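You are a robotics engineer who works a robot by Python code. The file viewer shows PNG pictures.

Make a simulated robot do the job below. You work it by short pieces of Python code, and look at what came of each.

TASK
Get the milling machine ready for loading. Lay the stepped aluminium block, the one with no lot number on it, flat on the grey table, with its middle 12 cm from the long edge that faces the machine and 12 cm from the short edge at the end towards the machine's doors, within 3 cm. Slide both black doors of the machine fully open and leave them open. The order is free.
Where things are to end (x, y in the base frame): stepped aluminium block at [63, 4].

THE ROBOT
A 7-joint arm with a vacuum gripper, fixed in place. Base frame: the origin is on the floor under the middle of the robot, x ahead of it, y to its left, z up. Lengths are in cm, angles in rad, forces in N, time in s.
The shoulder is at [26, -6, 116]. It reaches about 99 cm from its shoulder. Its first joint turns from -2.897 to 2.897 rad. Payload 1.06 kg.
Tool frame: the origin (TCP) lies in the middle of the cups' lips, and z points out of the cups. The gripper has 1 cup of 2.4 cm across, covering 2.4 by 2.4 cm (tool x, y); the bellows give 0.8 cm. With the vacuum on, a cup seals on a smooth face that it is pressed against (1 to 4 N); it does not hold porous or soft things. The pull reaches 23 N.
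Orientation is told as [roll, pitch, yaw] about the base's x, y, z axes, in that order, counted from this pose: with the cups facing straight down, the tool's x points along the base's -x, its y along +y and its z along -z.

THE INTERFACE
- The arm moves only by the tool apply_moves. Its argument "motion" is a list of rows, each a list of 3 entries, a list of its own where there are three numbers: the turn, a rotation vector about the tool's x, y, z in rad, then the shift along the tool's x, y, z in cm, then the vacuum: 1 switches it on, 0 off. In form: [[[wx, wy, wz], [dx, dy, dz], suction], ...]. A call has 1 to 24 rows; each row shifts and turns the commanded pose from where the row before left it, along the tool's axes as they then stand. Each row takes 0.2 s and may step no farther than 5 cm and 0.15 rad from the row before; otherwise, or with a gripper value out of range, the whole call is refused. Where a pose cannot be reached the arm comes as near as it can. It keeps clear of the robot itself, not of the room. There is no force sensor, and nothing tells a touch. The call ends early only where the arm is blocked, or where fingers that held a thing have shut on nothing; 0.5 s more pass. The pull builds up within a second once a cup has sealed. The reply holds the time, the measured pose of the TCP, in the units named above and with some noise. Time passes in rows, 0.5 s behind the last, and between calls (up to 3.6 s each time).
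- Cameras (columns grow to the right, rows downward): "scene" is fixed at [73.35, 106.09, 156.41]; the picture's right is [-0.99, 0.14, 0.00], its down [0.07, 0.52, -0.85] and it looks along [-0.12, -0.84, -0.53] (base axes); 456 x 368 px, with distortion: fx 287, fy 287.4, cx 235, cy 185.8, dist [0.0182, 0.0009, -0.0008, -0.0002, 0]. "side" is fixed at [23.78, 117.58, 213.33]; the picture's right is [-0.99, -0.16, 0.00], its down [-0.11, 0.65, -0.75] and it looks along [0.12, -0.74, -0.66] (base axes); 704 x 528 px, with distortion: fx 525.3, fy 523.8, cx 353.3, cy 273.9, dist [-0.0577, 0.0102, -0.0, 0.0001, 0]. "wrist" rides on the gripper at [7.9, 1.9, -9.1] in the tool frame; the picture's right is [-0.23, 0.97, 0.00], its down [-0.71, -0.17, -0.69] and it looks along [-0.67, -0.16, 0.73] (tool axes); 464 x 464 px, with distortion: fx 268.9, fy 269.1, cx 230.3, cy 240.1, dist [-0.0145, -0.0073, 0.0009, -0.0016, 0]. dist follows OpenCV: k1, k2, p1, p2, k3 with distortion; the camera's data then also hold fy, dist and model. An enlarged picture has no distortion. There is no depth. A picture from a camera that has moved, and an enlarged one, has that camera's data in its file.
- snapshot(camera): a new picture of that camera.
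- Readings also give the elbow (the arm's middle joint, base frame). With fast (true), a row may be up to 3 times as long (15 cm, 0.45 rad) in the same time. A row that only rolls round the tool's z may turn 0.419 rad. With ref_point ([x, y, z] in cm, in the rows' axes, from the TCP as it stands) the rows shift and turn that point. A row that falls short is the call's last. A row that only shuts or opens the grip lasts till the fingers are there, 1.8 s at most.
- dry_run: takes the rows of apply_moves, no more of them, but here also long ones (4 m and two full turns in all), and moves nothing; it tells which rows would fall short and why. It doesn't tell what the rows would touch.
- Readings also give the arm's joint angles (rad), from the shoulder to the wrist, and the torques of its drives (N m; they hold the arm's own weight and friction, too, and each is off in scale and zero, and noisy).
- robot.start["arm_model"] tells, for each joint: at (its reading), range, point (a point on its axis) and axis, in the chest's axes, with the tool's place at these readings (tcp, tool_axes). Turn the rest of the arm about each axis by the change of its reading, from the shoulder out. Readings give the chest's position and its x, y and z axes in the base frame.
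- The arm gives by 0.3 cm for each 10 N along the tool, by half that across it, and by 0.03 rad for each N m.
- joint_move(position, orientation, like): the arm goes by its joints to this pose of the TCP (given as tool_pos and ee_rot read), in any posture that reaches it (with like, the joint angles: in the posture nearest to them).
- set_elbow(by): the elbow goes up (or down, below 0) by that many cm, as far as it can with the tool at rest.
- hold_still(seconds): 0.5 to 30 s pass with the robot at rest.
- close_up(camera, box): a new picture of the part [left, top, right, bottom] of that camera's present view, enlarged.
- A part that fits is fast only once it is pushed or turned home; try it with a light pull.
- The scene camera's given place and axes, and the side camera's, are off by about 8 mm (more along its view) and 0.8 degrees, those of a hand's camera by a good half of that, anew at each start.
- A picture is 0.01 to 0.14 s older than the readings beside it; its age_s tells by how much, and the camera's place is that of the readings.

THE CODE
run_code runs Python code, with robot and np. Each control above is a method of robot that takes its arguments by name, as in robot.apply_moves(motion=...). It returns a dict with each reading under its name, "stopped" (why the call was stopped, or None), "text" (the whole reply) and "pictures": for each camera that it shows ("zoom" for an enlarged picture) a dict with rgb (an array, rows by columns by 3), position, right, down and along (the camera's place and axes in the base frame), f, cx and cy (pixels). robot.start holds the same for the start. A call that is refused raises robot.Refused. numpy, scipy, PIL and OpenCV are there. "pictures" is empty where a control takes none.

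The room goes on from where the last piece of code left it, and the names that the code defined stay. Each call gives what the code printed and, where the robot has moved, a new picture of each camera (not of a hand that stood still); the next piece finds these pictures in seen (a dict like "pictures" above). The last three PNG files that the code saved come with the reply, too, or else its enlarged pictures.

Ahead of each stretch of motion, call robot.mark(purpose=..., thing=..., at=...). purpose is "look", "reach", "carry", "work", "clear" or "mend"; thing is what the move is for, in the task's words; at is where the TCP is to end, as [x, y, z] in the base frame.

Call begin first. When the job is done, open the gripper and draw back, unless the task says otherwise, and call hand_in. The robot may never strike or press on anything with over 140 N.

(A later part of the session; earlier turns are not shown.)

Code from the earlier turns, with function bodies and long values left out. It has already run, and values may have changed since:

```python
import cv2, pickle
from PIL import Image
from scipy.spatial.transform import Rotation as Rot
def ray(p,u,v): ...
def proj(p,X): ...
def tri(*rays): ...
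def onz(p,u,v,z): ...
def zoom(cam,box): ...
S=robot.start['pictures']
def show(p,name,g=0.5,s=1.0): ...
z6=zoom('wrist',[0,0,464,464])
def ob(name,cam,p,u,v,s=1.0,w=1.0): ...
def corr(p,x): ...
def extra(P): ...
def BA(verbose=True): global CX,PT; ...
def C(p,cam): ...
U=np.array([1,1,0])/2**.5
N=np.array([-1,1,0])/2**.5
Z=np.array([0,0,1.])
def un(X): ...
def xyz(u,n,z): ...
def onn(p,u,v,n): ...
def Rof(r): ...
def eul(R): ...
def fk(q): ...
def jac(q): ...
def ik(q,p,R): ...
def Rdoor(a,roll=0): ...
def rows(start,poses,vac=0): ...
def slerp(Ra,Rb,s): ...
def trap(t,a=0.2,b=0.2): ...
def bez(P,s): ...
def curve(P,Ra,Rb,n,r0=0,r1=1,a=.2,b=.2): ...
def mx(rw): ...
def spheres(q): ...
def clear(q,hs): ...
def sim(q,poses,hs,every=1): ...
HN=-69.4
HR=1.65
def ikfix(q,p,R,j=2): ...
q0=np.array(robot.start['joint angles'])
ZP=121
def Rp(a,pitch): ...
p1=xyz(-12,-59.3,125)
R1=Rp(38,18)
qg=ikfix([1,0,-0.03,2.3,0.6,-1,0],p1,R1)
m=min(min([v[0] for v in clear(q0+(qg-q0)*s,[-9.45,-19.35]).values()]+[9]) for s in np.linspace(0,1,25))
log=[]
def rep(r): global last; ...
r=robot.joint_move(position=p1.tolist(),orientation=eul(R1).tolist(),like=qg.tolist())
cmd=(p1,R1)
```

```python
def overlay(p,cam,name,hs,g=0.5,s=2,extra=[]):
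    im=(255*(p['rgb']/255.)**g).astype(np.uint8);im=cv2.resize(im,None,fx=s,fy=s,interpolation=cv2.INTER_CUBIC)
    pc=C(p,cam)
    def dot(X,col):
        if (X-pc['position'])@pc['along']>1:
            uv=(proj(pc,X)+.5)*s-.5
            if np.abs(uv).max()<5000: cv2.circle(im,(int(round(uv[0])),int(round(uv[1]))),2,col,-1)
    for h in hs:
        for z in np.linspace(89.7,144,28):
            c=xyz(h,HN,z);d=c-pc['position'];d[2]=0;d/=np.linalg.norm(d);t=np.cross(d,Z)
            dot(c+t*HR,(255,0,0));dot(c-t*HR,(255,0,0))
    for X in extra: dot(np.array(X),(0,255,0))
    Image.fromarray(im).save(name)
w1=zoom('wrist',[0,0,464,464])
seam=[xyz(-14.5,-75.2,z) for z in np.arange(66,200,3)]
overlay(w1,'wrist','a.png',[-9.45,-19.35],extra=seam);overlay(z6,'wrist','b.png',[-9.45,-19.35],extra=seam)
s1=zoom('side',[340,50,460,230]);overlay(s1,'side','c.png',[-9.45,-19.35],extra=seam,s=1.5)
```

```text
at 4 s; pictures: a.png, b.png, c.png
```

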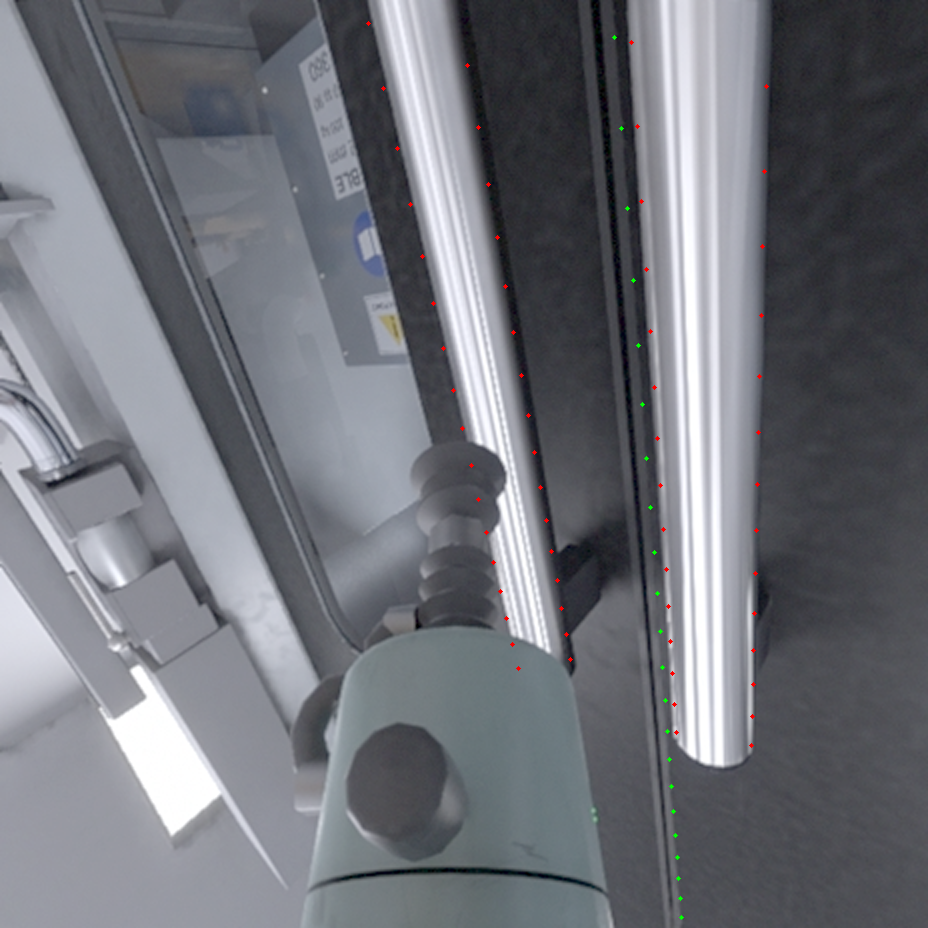

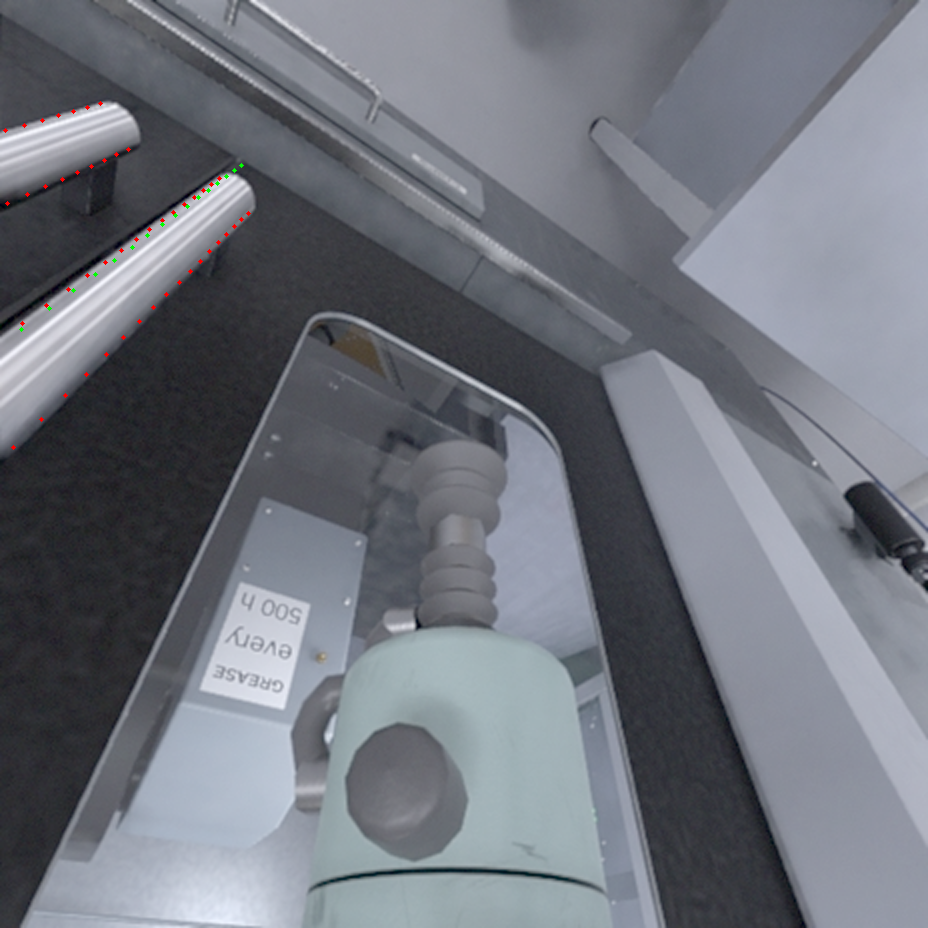

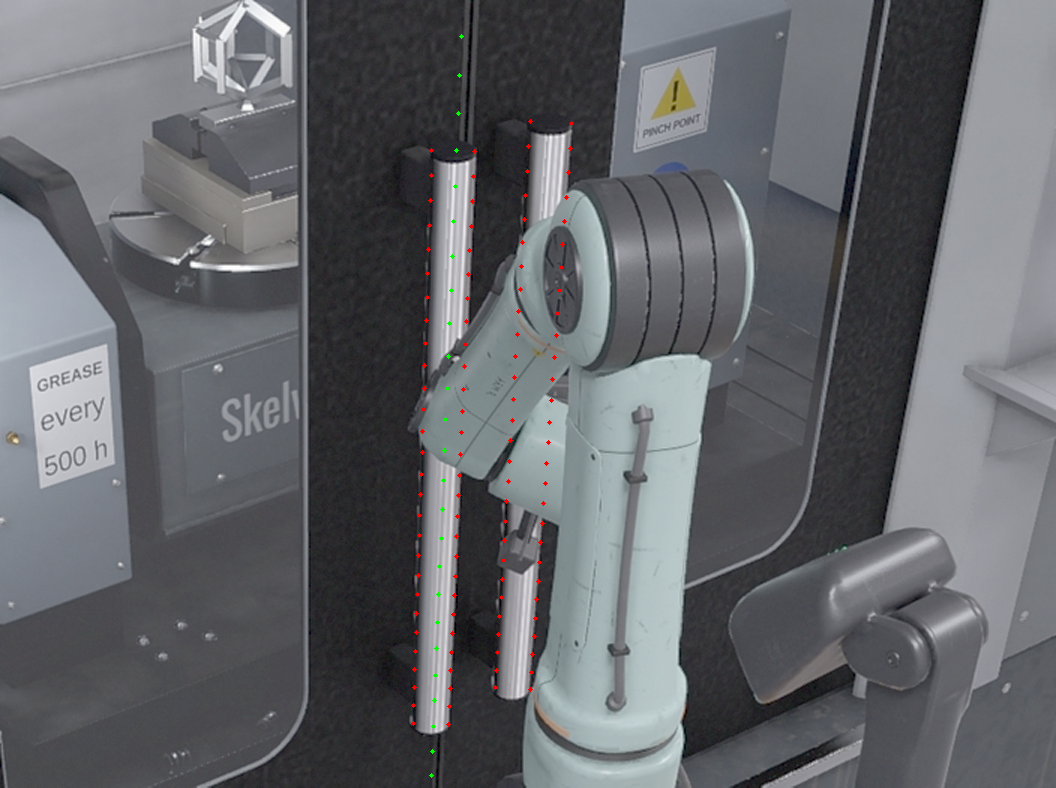

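```python
HN=-69.45;HR=1.75;ZP=121
def go(poses,vac=0):
    global cmd
    rw=rows(cmd,poses,vac)
    r=robot.apply_moves(motion=rw);cmd=poses[-1];rep(r);return r
RR=Rdoor(40);dR=RR[:,2]
e=xyz(-18.6,-70.0,ZP)
c0=e-dR*2.4
P=curve([cmd[0],c0-dR*4.5,c0],cmd[1],RR,7,0,.85,a=.25,b=.25)+[(e-dR*1.6,RR),(e-dR*.8,RR),(e,RR),(xyz(-19.3,-70.1,ZP),RR)]
print(mx(rows(cmd,P)));sim(last['joint angles'],P,[-9.5,-19.35])
robot.mark(purpose='work',thing='right black door of the machine',at=xyz(-67,-70.1,ZP).round(1).tolist())
r=go(P)
w2=zoom('wrist',[0,0,464,464])
seam=[xyz(-14.45,-74.5,z) for z in np.arange(66,200,3)]
overlay(w2,'wrist','a.png',[-9.5,-19.35],extra=seam)
s1=zoom('side',[340,50,460,230]);overlay(s1,'side','c.png',[-9.5,-19.35],extra=seam,s=1.5)
```

```text
(np.float64(0.062495927867341886), np.float64(2.1251883163616347))
0 [-12.2 -59.8 124.7] [ 1.06 -0.06 -0.08  2.49  0.53 -0.63 -0.35] {'h0': (7.4, 'stem')}
1 [-12.8 -61.2 123.7] [ 1.05  0.02 -0.08  2.5   0.47 -0.78 -0.27] {'h0': (6.3, 'stem')}
2 [-13.6 -62.8 122.7] [ 1.05  0.12 -0.08  2.48  0.43 -0.91 -0.21] {'h0': (5.1, 'stem'), 'h1': (6.4, 'stem')}
3 [-14.5 -64.5 121.9] [ 1.05  0.21 -0.08  2.45  0.4  -1.03 -0.16] {'h0': (4.2, 'stem'), 'h1': (4.5, 'stem')}
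4 [-15.6 -66.3 121.3] [ 1.06  0.3  -0.08  2.41  0.38 -1.13 -0.13] {'h0': (3.9, 'stem'), 'h1': (2.5, 'stem')}
5 [-16.7 -67.7 121. ] [ 1.07  0.35 -0.08  2.37  0.37 -1.16 -0.12] {'door': (6.7, 'stem'), 'h0': (3.7, 'stem'), 'h1': (0.8, 'stem')}
6 [-17.1 -68.2 121. ] [ 1.08  0.36 -0.08  2.35  0.36 -1.15 -0.12] {'door': (6.2, 'stem'), 'h0': (3.4, 'body'), 'h1': (0.2, 'stem')}
7 [-17.6 -68.8 121. ] [ 1.08  0.37 -0.09  2.33  0.35 -1.14 -0.12] {'door': (5.6, 'stem'), 'h0': (3.1, 'body'), 'h1': (-0.5, 'stem')}
8 [-18.1 -69.4 121. ] [ 1.09  0.38 -0.09  2.31  0.35 -1.13 -0.12] {'door': (5.0, 'stem'), 'h0': (2.8, 'cam'), 'h1': (-1.2, 'stem')}
9 [-18.6 -70.  121. ] [ 1.09  0.39 -0.09  2.29  0.34 -1.12 -0.12] {'door': (4.4, 'stem'), 'h0': (2.2, 'cam'), 'h1': (-1.8, 'stem')}
10 [-19.3 -70.1 121. ] [ 1.1   0.4  -0.09  2.28  0.33 -1.11 -0.11] {'door': (4.3, 'stem'), 'h0': (2.1, 'cam'), 'h1': (-2.4, 'stem')}
time: 6.2
tool_pos: [36.09, -62.58, 121.04]
ee_rot: [0.363, -1.567, -1.854]
joint angles: [1.122, 0.384, -0.063, 2.286, 0.346, -1.112, -0.129]
joint torques: [3.07, -15.79, -2.81, -10.11, -0.91, -0.38, 0.07]
elbow: [34.02, -23.34, 152.85]
joints allow a turn about the tool's z of: [5.411, -5.061]
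chest position: [26.04, 0.03, 115.85]
chest axes: [[1.0, 0.0, -0.0009], [0.0, 1.0, -0.0002], [0.0009, 0.0002, 1.0]]
stopped None | cmd un [-19.3 -70.1 121. ] err un [0.569 0.33  0.04 ] rot err [0.007 0.004 0.001]
at 6 s; pictures: scene, wrist, side, a.png, c.png
```

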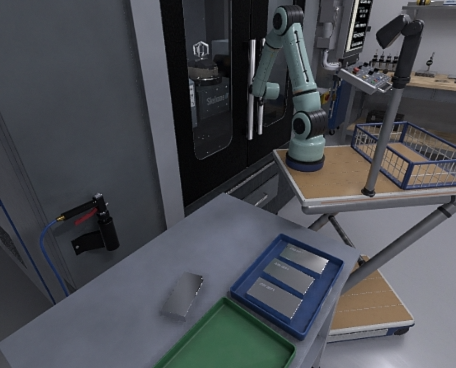

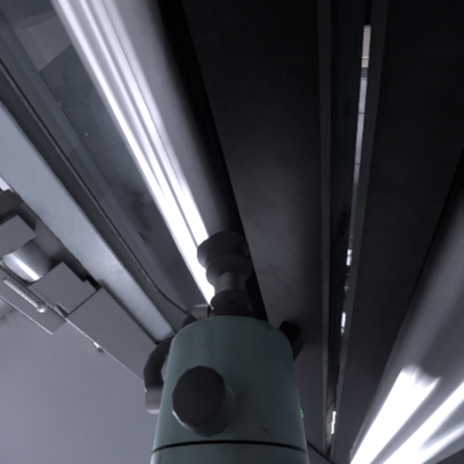

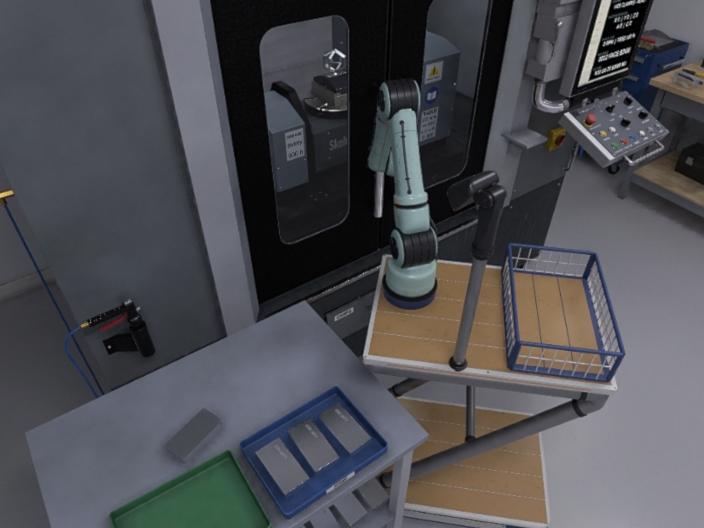

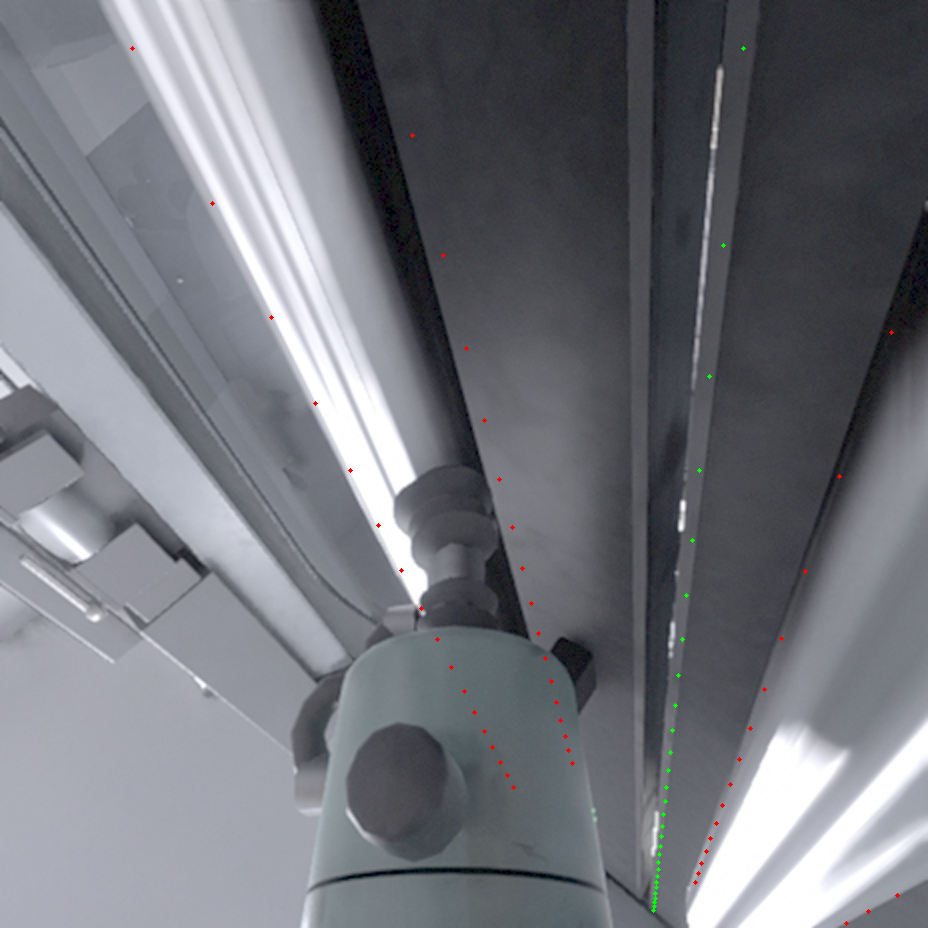

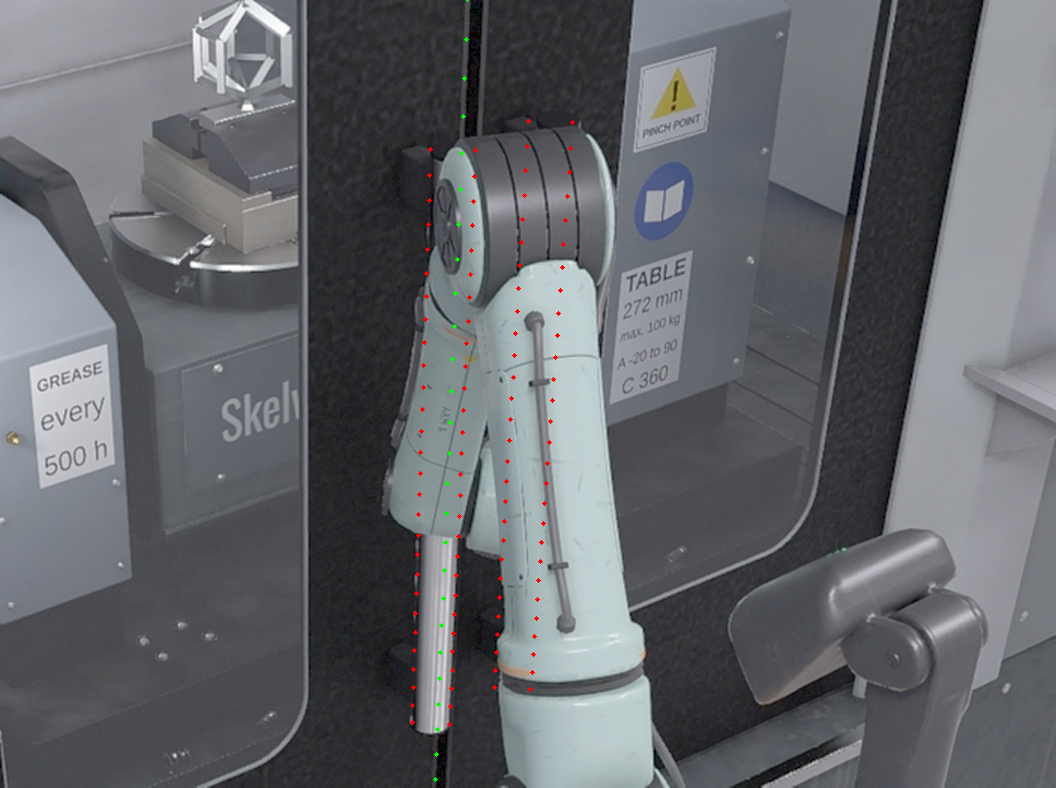

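```python
def poseR(u): return (xyz(u,-70.15,ZP),Rdoor(np.interp(-u,[33,64],[40,58])))
n=22
P=[poseR(-19.3-39*trap(i/n,.2,.2)) for i in range(1,n+1)]
print(mx(rows(cmd,P)));sim(last['joint angles'],P,[-9.5],3)
print(robot.dry_run(motion=rows(cmd,P))['text'])
r=go(P)
w2=zoom('wrist',[0,0,464,464])
hh=un(r['tool_pos'])[0]-1.75
overlay(w2,'wrist','a.png',[hh])
s1=zoom('side',[370,20,570,260]);overlay(s1,'side','c.png',[-9.5,hh],s=1.5)
```

```text
(np.float64(0.02246), np.float64(2.2159572649308923))
0 [-19.6 -70.1 121. ] [ 1.13  0.4  -0.07  2.27  0.32 -1.11 -0.12] {'door': (4.2, 'stem'), 'h0': (2.1, 'cam')}
3 [-23.3 -70.1 121. ] [ 1.2   0.43 -0.09  2.22  0.23 -1.09 -0.07] {'door': (4.2, 'stem'), 'h0': (3.7, 'fore')}
6 [-29.9 -70.1 121. ] [ 1.3   0.5  -0.12  2.12  0.08 -1.04  0.02] {'door': (4.2, 'stem'), 'h0': (2.9, 'fore')}
9 [-36.6 -70.1 121. ] [ 1.38  0.58 -0.15  1.98  0.01 -0.98  0.07] {'door': (4.2, 'stem'), 'h0': (5.2, 'wrist')}
12 [-43.2 -70.1 121. ] [ 1.44  0.66 -0.18  1.81  0.01 -0.89  0.1 ] {'door': (4.2, 'stem')}
15 [-49.9 -70.1 121. ] [ 1.49  0.76 -0.2   1.61  0.03 -0.79  0.12] {'door': (4.2, 'stem')}
18 [-56.  -70.1 121. ] [ 1.54  0.87 -0.22  1.39  0.06 -0.67  0.12] {'door': (4.1, 'stem')}
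21 [-58.3 -70.2 121. ] [ 1.56  0.91 -0.23  1.3   0.07 -0.62  0.12] {'door': (4.1, 'stem')}
every row is in reach
time: 11.0
tool_pos: [8.3, -90.17, 121.09]
ee_rot: [-0.625, -1.566, -1.12]
joint angles: [1.548, 0.899, -0.239, 1.326, 0.079, -0.628, 0.12]
joint torques: [-3.03, -28.95, -1.2, -12.6, -1.56, -0.63, 0.02]
elbow: [25.88, -40.81, 138.85]
joints allow a turn about the tool's z of: [5.76, -5.411]
chest position: [26.12, 0.06, 115.91]
chest axes: [[1.0, 0.0, -0.0007], [0.0, 1.0, 0.0004], [0.0007, -0.0004, 1.0]]
stopped None | cmd un [-58.3  -70.15 121.  ] err un [0.409 0.521 0.09 ] rot err [ 0.005  0.004 -0.003]
at 11 s; pictures: scene, wrist, side, a.png, c.png
```

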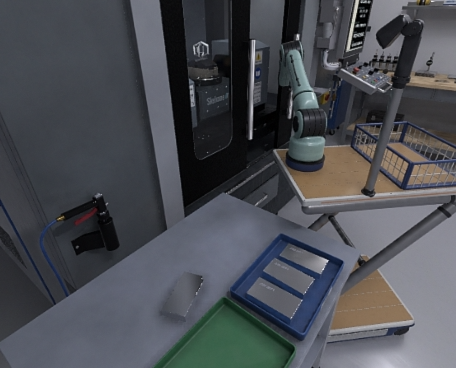

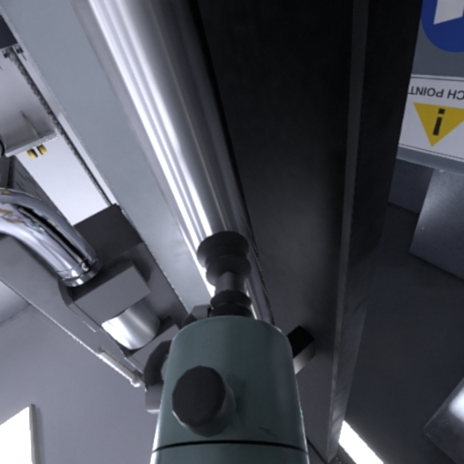

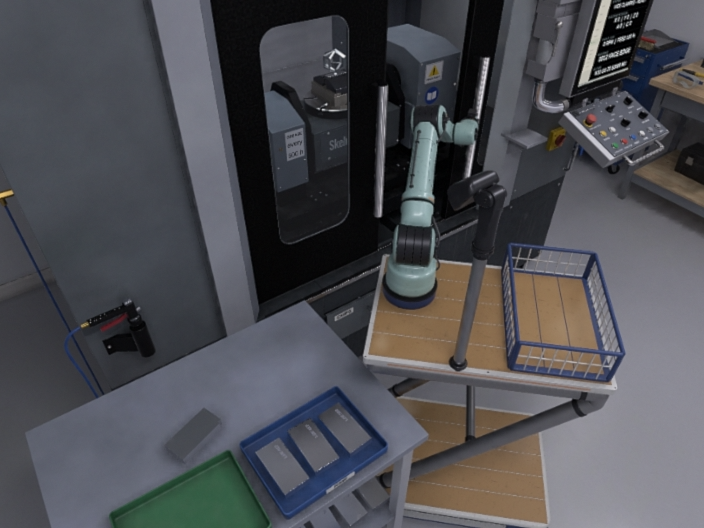

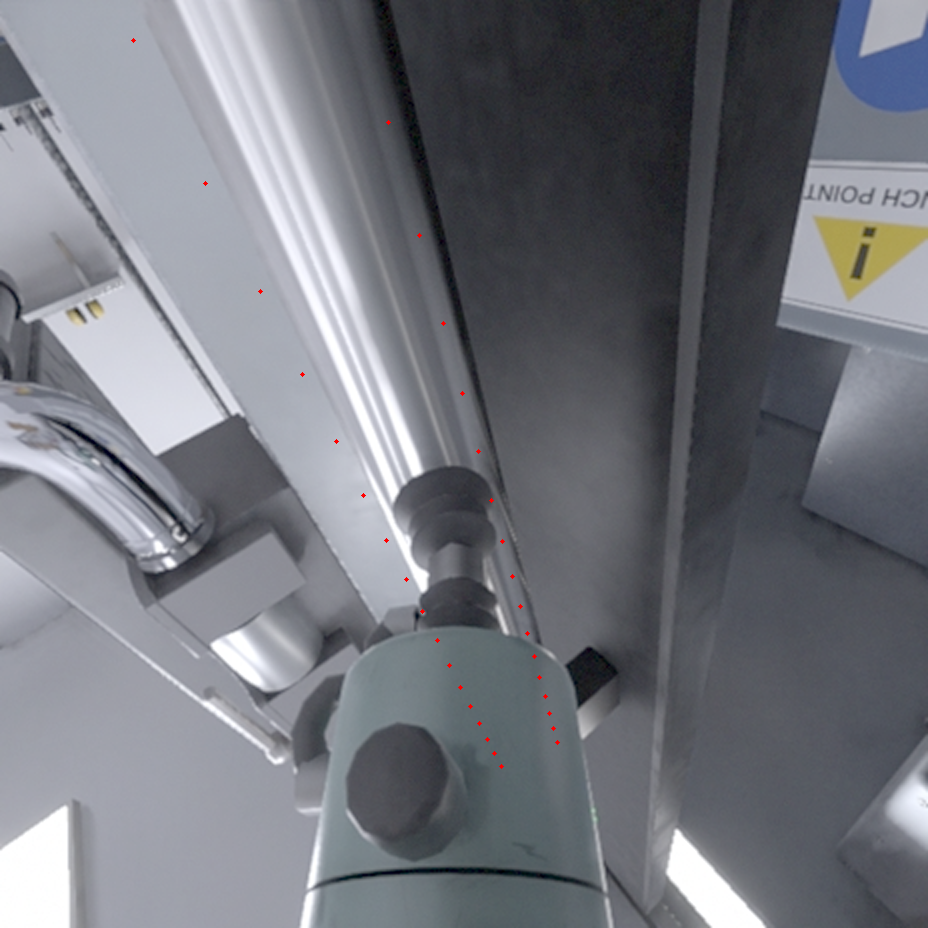

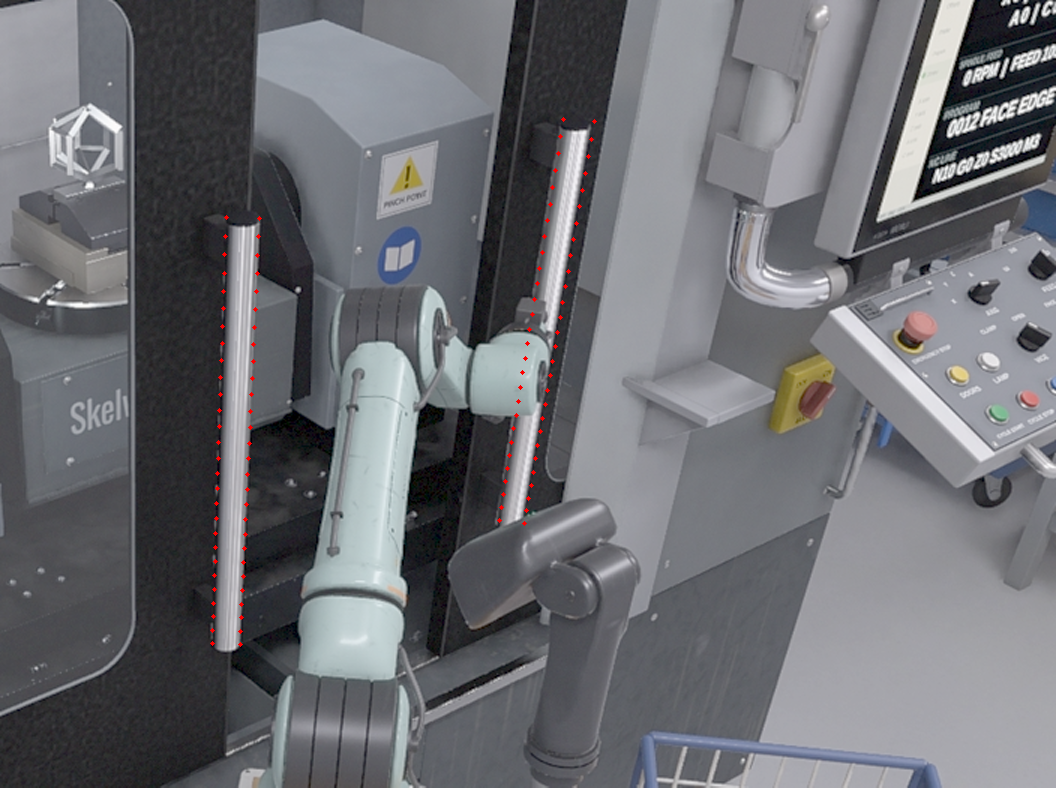

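```python
from scipy.ndimage import map_coordinates
def bar(ug,zs=(132,141),cam='side'):
    pc=C(S[cam],cam);c=proj(pc,xyz(ug,HN,np.mean(zs)))
    w=59 if cam=='side' else 38
    l=max(0,int(c[0]-w));t=max(0,int(c[1]-w*.75))
    p=zoom(cam,[l,t,l+2*w,t+int(1.5*w)]);pc=C(p,cam);g=p['rgb'].mean(2)
    us=np.arange(ug-4,ug+4,.05)
    pr=np.mean([map_coordinates(g,proj(pc,np.array([xyz(u,HN,z) for u in us])).T[::-1],order=1) for z in np.linspace(*zs,12)],0)
    i=np.where(pr>60)[0];sg=max(np.split(i,np.where(np.diff(i)>4)[0]+1),key=len)
    return us[sg[0]].round(2),us[sg[-1]].round(2)
print('left',bar(-9.5),'right',bar(-59.3))
for k in range(9):
    u0=un(cmd[0])[0]
    P=[poseR(u0-.8),poseR(u0-1.6)]
    P=[(p-N*min(.25,.06*(2*k+i+1)),R) for i,(p,R) in enumerate(P)]
    r=robot.apply_moves(motion=rows(cmd,P));cmd=P[-1];last=r
    err=un(np.array(r['tool_pos'])-cmd[0]);bb=bar(un(r['tool_pos'])[0]-1.4)
    print(k,un(cmd[0]),err,np.linalg.norm(err).round(2),r['joint torques'],r['joint angles'][3],bb,r['stopped'])
    if r['stopped'] or np.linalg.norm(err)>1.0 or np.mean(bb)-un(cmd[0])[0]>-0.45: break
print(r['text'])
```

```text
left (np.float64(-11.75), np.float64(-8.3)) right (np.float64(-61.8), np.float64(-57.95))
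0 [-59.9  -70.27 121.  ] [ 0.319  0.563 -0.04 ] 0.65 [-3.87, -29.06, 0.04, -11.97, -1.77, -0.48, 0.07] 1.251 (np.float64(-63.58), np.float64(-59.78)) None
1 [-61.5  -70.39 121.  ] [ 0.399  0.323 -0.04 ] 0.51 [-2.18, -29.39, -1.5, -11.2, -1.45, -0.47, 0.0] 1.169 (np.float64(-65.25), np.float64(-61.35)) None
2 [-63.1 -70.4 121. ] [ 0.302  0.347 -0.02 ] 0.46 [-3.3, -32.15, -0.89, -11.84, -1.67, -0.97, 0.04] 1.087 (np.float64(-66.9), np.float64(-63.0)) None
3 [-64.7 -70.4 121. ] [ 0.29   0.333 -0.08 ] 0.45 [-3.78, -31.13, -0.77, -11.39, -1.52, -0.53, 0.02] 1.0 (np.float64(-68.56), np.float64(-64.66)) None
4 [-66.3 -70.4 121. ] [ 0.235  0.305 -0.08 ] 0.39 [-3.79, -32.11, -0.46, -10.56, -1.45, -0.59, 0.06] 0.909 (np.float64(-71.46), np.float64(-66.26)) None
5 [-67.9 -70.4 121. ] [ 0.308  0.333 -0.07 ] 0.46 [-3.37, -34.29, -0.99, -11.5, -1.46, -0.88, 0.07] 0.806 (np.float64(-72.99), np.float64(-67.89)) None
6 [-69.5 -70.4 121. ] [ 0.09   0.255 -0.07 ] 0.28 [-4.79, -35.76, -0.72, -12.03, -1.58, -1.2, 0.02] 0.67 (np.float64(-74.81), np.float64(-69.61)) None
7 [-71.1 -70.4 121. ] [ 1.04   0.227 -0.04 ] 1.07 [11.01, -39.91, -4.98, -13.51, -1.69, -1.35, 0.01] 0.552 (np.float64(-75.46), np.float64(-70.26)) None
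time: 17.6
tool_pos: [0.08, -99.16, 120.96]
ee_rot: [-0.33, -1.568, -1.476]
joint angles: [1.696, 1.269, -0.278, 0.552, 0.12, -0.232, 0.148]
joint torques: [11.01, -39.91, -4.98, -13.51, -1.69, -1.35, 0.01]
elbow: [19.87, -46.12, 124.4]
joints allow a turn about the tool's z of: [4.014, -5.236]
chest position: [26.2, 0.17, 115.88]
chest axes: [[1.0, 0.0008, -0.0015], [-0.0008, 1.0, -0.0006], [0.0015, 0.0006, 1.0]]
at 18 s; pictures: scene, wrist, side, 059_zoom.png, 061_zoom.png, 063_zoom.png
```

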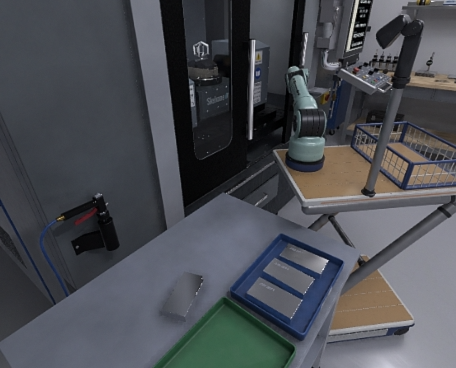

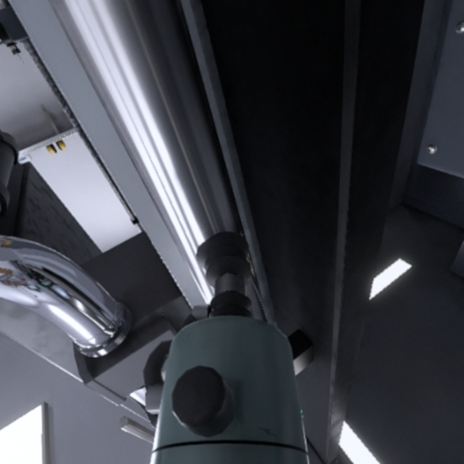

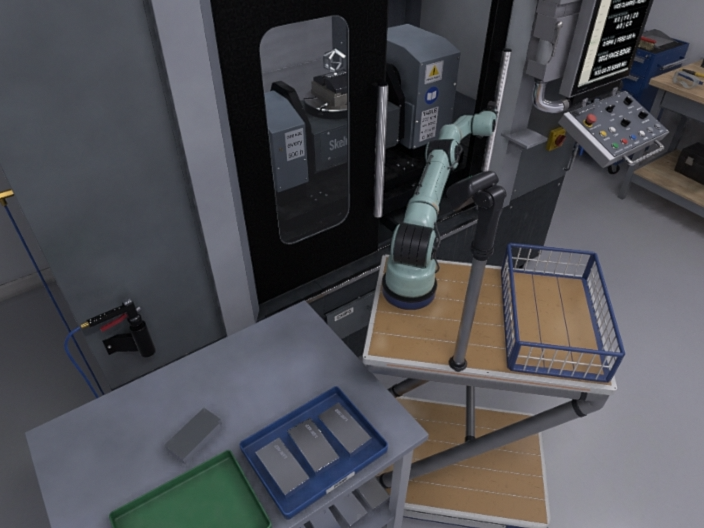

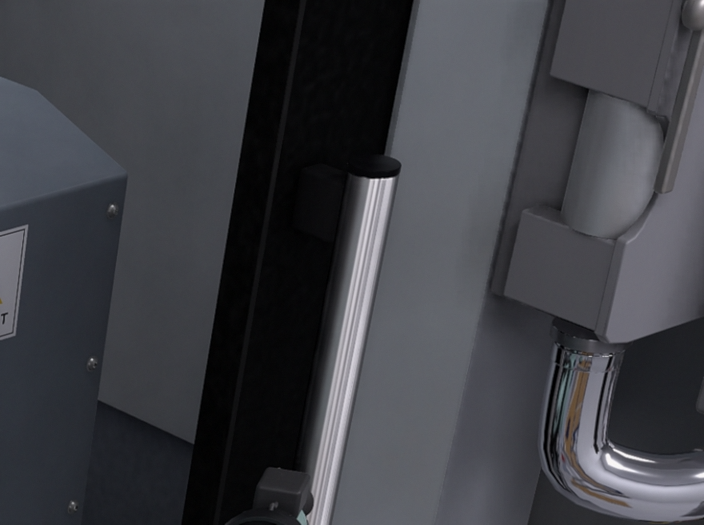

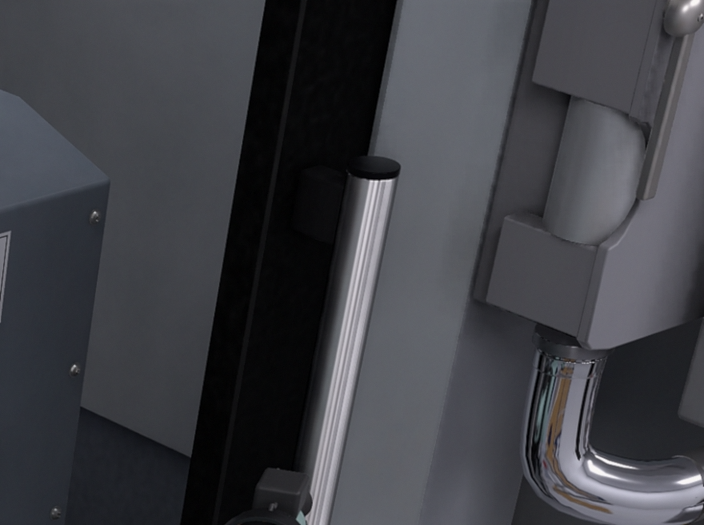

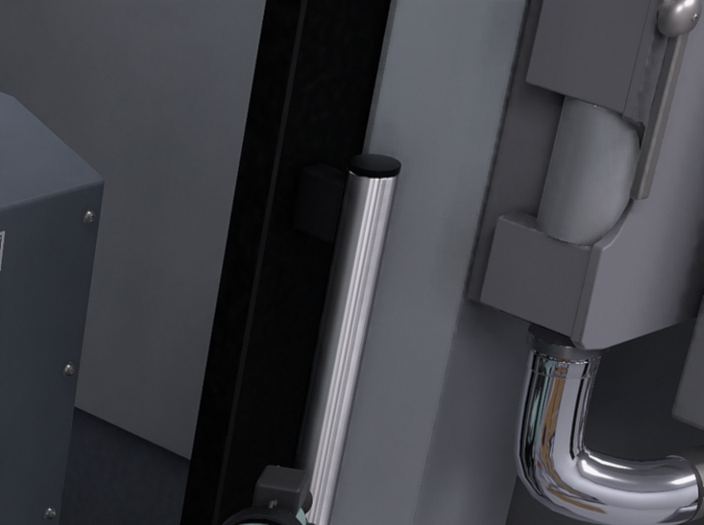

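```python
ZL=128
RL=Rdoor(-42);dL=RL[:,2]
eL=xyz(-10.25,-70.0,ZL);cL=eL-dL*2.6
dR=cmd[1][:,2]
P3=curve([cmd[0],cmd[0]-dR*14,cL-dL*14,cL],cmd[1],RL,20,.08,.95,a=.2,b=.25)
P3+=[(eL-dL*1.7,RL),(eL-dL*.85,RL),(eL,RL),(xyz(-9.5,-70.15,ZL),RL)]
print(mx(rows(cmd,P3)));q=sim(last['joint angles'],P3,[-9.5,-71.35],2)
def poseL(u): return (xyz(u,np.interp(u,[-9.5,10],[-70.15,-70.35]),ZL),Rdoor(-np.interp(u,[-9.5,10],[42,50])))
P4=[poseL(-9.5+49.5*trap(i/24,.15,.25)) for i in range(1,25)]
print(mx(rows(P3[-1],P4)));q=sim(q,P4,[-71.35],2)
print(robot.dry_run(motion=rows(cmd,P3))['text'])
print(robot.dry_run(motion=rows(cmd,P3[1::2]+P4[2::3]+[poseL(42.5)]))['text'])
```

```text
(np.float64(0.11801), np.float64(4.006622460377319))
0 [-70.7 -70.1 121. ] [ 1.71  1.28 -0.24  0.53  0.06 -0.23  0.17] {'door': (4.0, 'fore'), 'pillarR': (5.6, 'stem'), 'h1': (-1.6, 'stem')}
2 [-67.1 -68.4 121.2] [ 1.71  1.08 -0.16  0.95 -0.07 -0.46  0.2 ] {'door': (5.9, 'stem'), 'h1': (2.0, 'stem')}
4 [-60.  -65.9 121.9] [ 1.8   0.87 -0.03  1.39 -0.41 -0.73  0.33] {}
6 [-52.3 -64.1 122.9] [ 1.88  0.72  0.02  1.68 -0.69 -0.95  0.43] {}
8 [-44.4 -62.9 124. ] [ 1.93  0.62  0.04  1.88 -0.94 -1.13  0.5 ] {}
10 [-36.5 -62.3 125.1] [ 1.96  0.53  0.05  2.02 -1.16 -1.28  0.53] {}
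12 [-28.6 -62.4 126.2] [ 1.96  0.46  0.06  2.12 -1.36 -1.41  0.55] {}
14 [-20.7 -63.6 127.3] [ 1.94  0.4   0.09  2.18 -1.51 -1.49  0.56] {}
16 [-14.8 -65.8 127.9] [ 1.89  0.41  0.14  2.15 -1.64 -1.55  0.59] {'h0': (4.0, 'stem')}
18 [-12.3 -67.8 128. ] [ 1.85  0.42  0.17  2.13 -1.67 -1.56  0.6 ] {'door': (6.6, 'stem'), 'h0': (0.8, 'stem')}
20 [-11.4 -68.7 128. ] [ 1.83  0.42  0.18  2.13 -1.65 -1.54  0.6 ] {'door': (5.6, 'stem'), 'h0': (-0.4, 'stem')}
22 [-10.3 -70.  128. ] [ 1.81  0.42  0.19  2.13 -1.62 -1.51  0.6 ] {'door': (4.4, 'stem'), 'h0': (-1.7, 'stem')}
23 [ -9.5 -70.1 128. ] [ 1.8   0.41  0.2   2.15 -1.61 -1.5   0.59] {'door': (4.2, 'stem'), 'h0': (-2.3, 'stem')}
(np.float64(0.01846), np.float64(2.5783186343041464))
0 [ -9.1 -70.2 128. ] [ 1.8   0.41  0.2   2.15 -1.61 -1.5   0.59] {'door': (4.2, 'stem')}
2 [ -6.3 -70.2 128. ] [ 1.77  0.38  0.22  2.2  -1.59 -1.48  0.57] {'door': (4.2, 'stem')}
4 [ -1.3 -70.2 128. ] [ 1.72  0.33  0.26  2.29 -1.54 -1.45  0.53] {'door': (4.1, 'stem')}
6 [  3.9 -70.3 128. ] [ 1.67  0.28  0.31  2.36 -1.48 -1.42  0.5 ] {'door': (4.1, 'stem')}
8 [  9.1 -70.3 128. ] [ 1.61  0.25  0.36  2.42 -1.4  -1.38  0.47] {'door': (4.0, 'stem')}
10 [ 14.2 -70.3 128. ] [ 1.53  0.21  0.43  2.47 -1.27 -1.33  0.43] {'door': (4.0, 'stem')}
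12 [ 19.4 -70.3 128. ] [ 1.44  0.18  0.5   2.51 -1.12 -1.27  0.38] {'door': (4.0, 'stem')}
14 [ 24.5 -70.3 128. ] [ 1.34  0.16  0.57  2.52 -0.95 -1.2   0.33] {'door': (4.0, 'stem')}
16 [ 29.7 -70.4 128. ] [ 1.24  0.16  0.65  2.51 -0.77 -1.13  0.27] {'door': (4.0, 'stem')}
18 [ 34.6 -70.4 128. ] [ 1.14  0.18  0.71  2.48 -0.6  -1.06  0.19] {'door': (4.0, 'stem')}
20 [ 38.1 -70.3 128. ] [ 1.06  0.2   0.75  2.44 -0.48 -1.02  0.12] {'door': (4.0, 'stem')}
22 [ 39.8 -70.3 128. ] [ 1.03  0.21  0.77  2.42 -0.43 -0.99  0.09] {'door': (4.0, 'stem'), 'pillarL': (7.4, 'stem')}
23 [ 40.  -70.3 128. ] [ 1.02  0.21  0.77  2.42 -0.42 -0.99  0.08] {'door': (4.0, 'stem'), 'pillarL': (7.2, 'stem')}
every row is in reach
every row is in reach
at 18 s; pictures: scene, wrist, side
```

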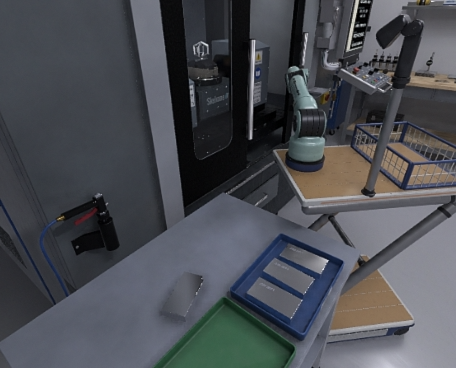

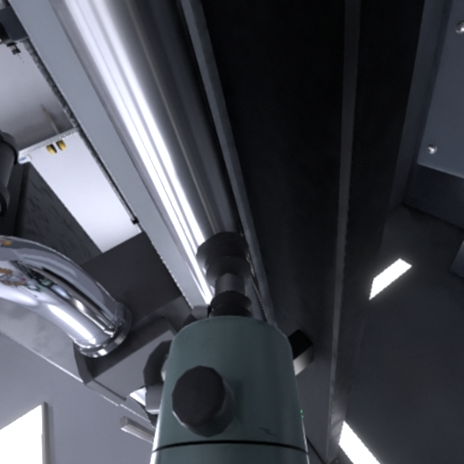

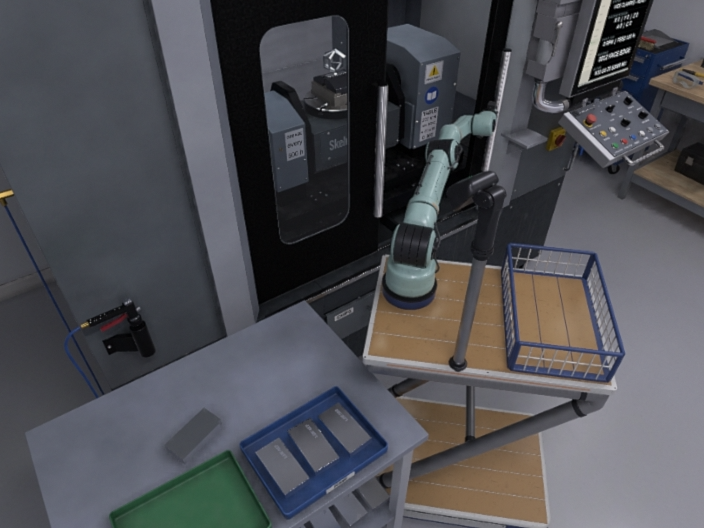

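```python
robot.mark(purpose='reach',thing='left black door of the machine (handle)',at=P3[-1][0].round(1).tolist())
r=go(P3)
print('left',bar(-8.5),'right',bar(-71.4))
w2=zoom('wrist',[0,0,464,464])
overlay(w2,'wrist','a.png',[-9.5])
```

```text
time: 22.7
tool_pos: [41.93, -56.7, 127.9]
ee_rot: [0.27, -1.565, -0.321]
joint angles: [1.794, 0.414, 0.168, 2.135, -1.625, -1.52, 0.6]
joint torques: [-11.32, -20.94, 11.08, -3.67, -2.66, -1.6, 0.02]
elbow: [22.3, -25.76, 152.44]
joints allow a turn about the tool's z of: [2.269, -3.491]
chest position: [25.98, -0.25, 116.05]
chest axes: [[1.0, -0.0004, 0.0002], [0.0004, 1.0, 0.0017], [-0.0002, -0.0017, 1.0]]
stopped None | cmd un [ -9.5  -70.15 128.  ] err un [-0.944  0.408 -0.1  ] rot err [-0.001  0.006  0.002]
left (np.float64(-11.55), np.float64(-8.15)) right (np.float64(-75.4), np.float64(-70.3))
at 23 s; pictures: scene, wrist, side, a.png
```

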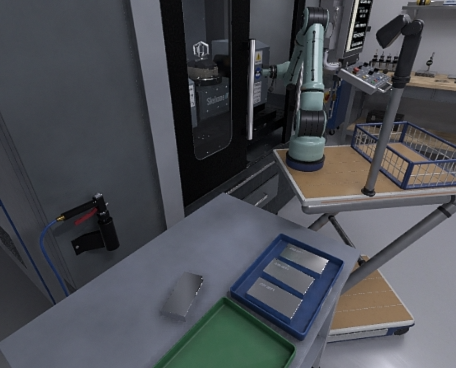

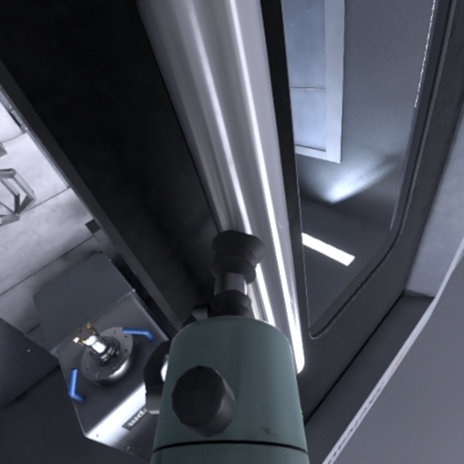

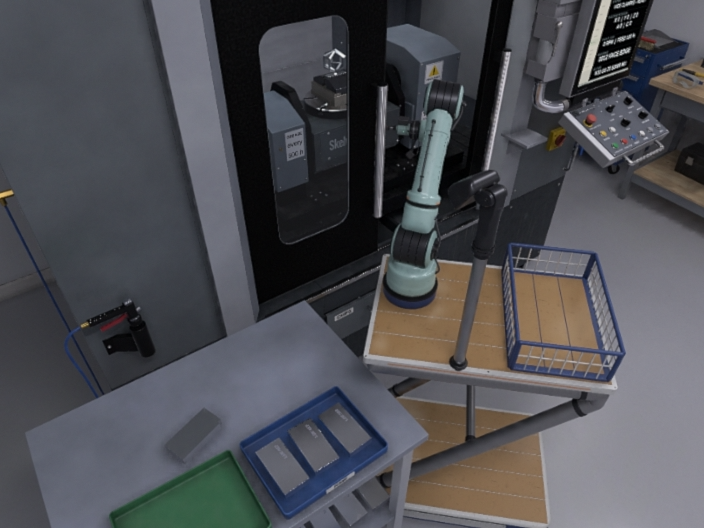

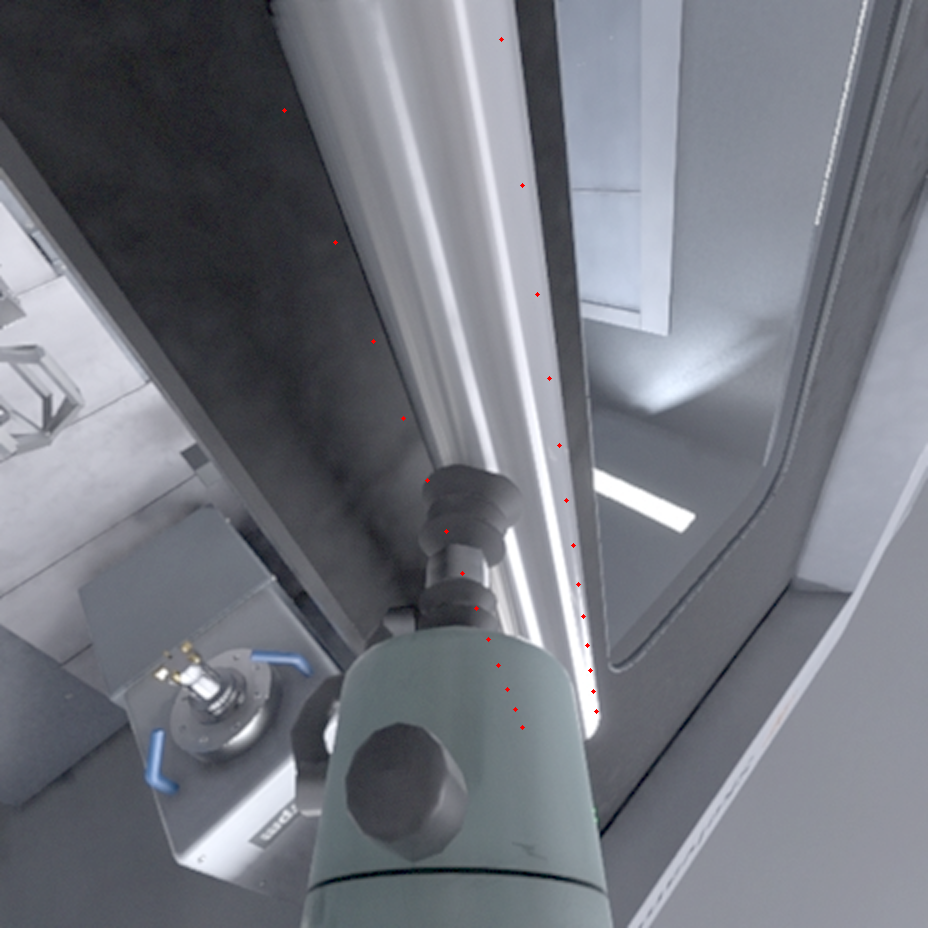

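```python
r=robot.snapshot(camera='side');print(r['text'])
print('left',bar(-8.5),bar(-9.5))
for L,c in log:
    q=np.array(L['joint angles']);J=jac(q)[:3]
    print(np.array(L['joint torques']),'\n  Ju',U@J,'\n  Jn',N@J,'\n  Jz',Z@J)
s1=zoom('side',[190,180,420,360]);show(s1,'a.png',.5,1.5)
s2=zoom('side',[150,0,420,200]);show(s2,'b.png',.5,1.5)
s3=zoom('wrist',[280,240,464,464]);show(s3,'c.png',.5,2)
```

```text
taken
left (np.float64(-11.55), np.float64(-8.15)) (np.float64(-11.55), np.float64(-8.15))
[ 0.22 -7.59  0.34 -7.5  -0.58 -0.51  0.01] 
  Ju [-0.366 -0.026  0.373  0.117 -0.019  0.096  0.   ] 
  Jn [ 0.261 -0.088 -0.262  0.301  0.095 -0.004 -0.   ] 
  Jz [ 0.    -0.425  0.014 -0.436 -0.079 -0.173  0.   ]
[  3.07 -15.79  -2.81 -10.11  -0.91  -0.38   0.07] 
  Ju [-0.471 -0.017  0.419  0.116 -0.091  0.02   0.   ] 
  Jn [ 0.33  -0.048 -0.299  0.3    0.158 -0.016 -0.   ] 
  Jz [ 0.    -0.553 -0.058 -0.37  -0.053 -0.196  0.   ]
[ -3.03 -28.95  -1.2  -12.6   -1.56  -0.63   0.02] 
  Ju [-0.469 -0.035  0.264  0.096 -0.037 -0.013  0.   ] 
  Jn [ 0.72  -0.037 -0.421  0.194  0.123  0.02  -0.   ] 
  Jz [ 0.    -0.837 -0.154 -0.503 -0.04  -0.197  0.   ]
[-11.32 -20.94  11.08  -3.67  -2.66  -1.6    0.02] 
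  Ju [-0.469 -0.102  0.404  0.207 -0.168 -0.084  0.   ] 
  Jn [ 0.245 -0.064 -0.183  0.154 -0.06  -0.074  0.   ] 
  Jz [ 0.    -0.457  0.107 -0.291  0.109 -0.163  0.   ]
at 23 s; pictures: a.png, b.png, c.png
```

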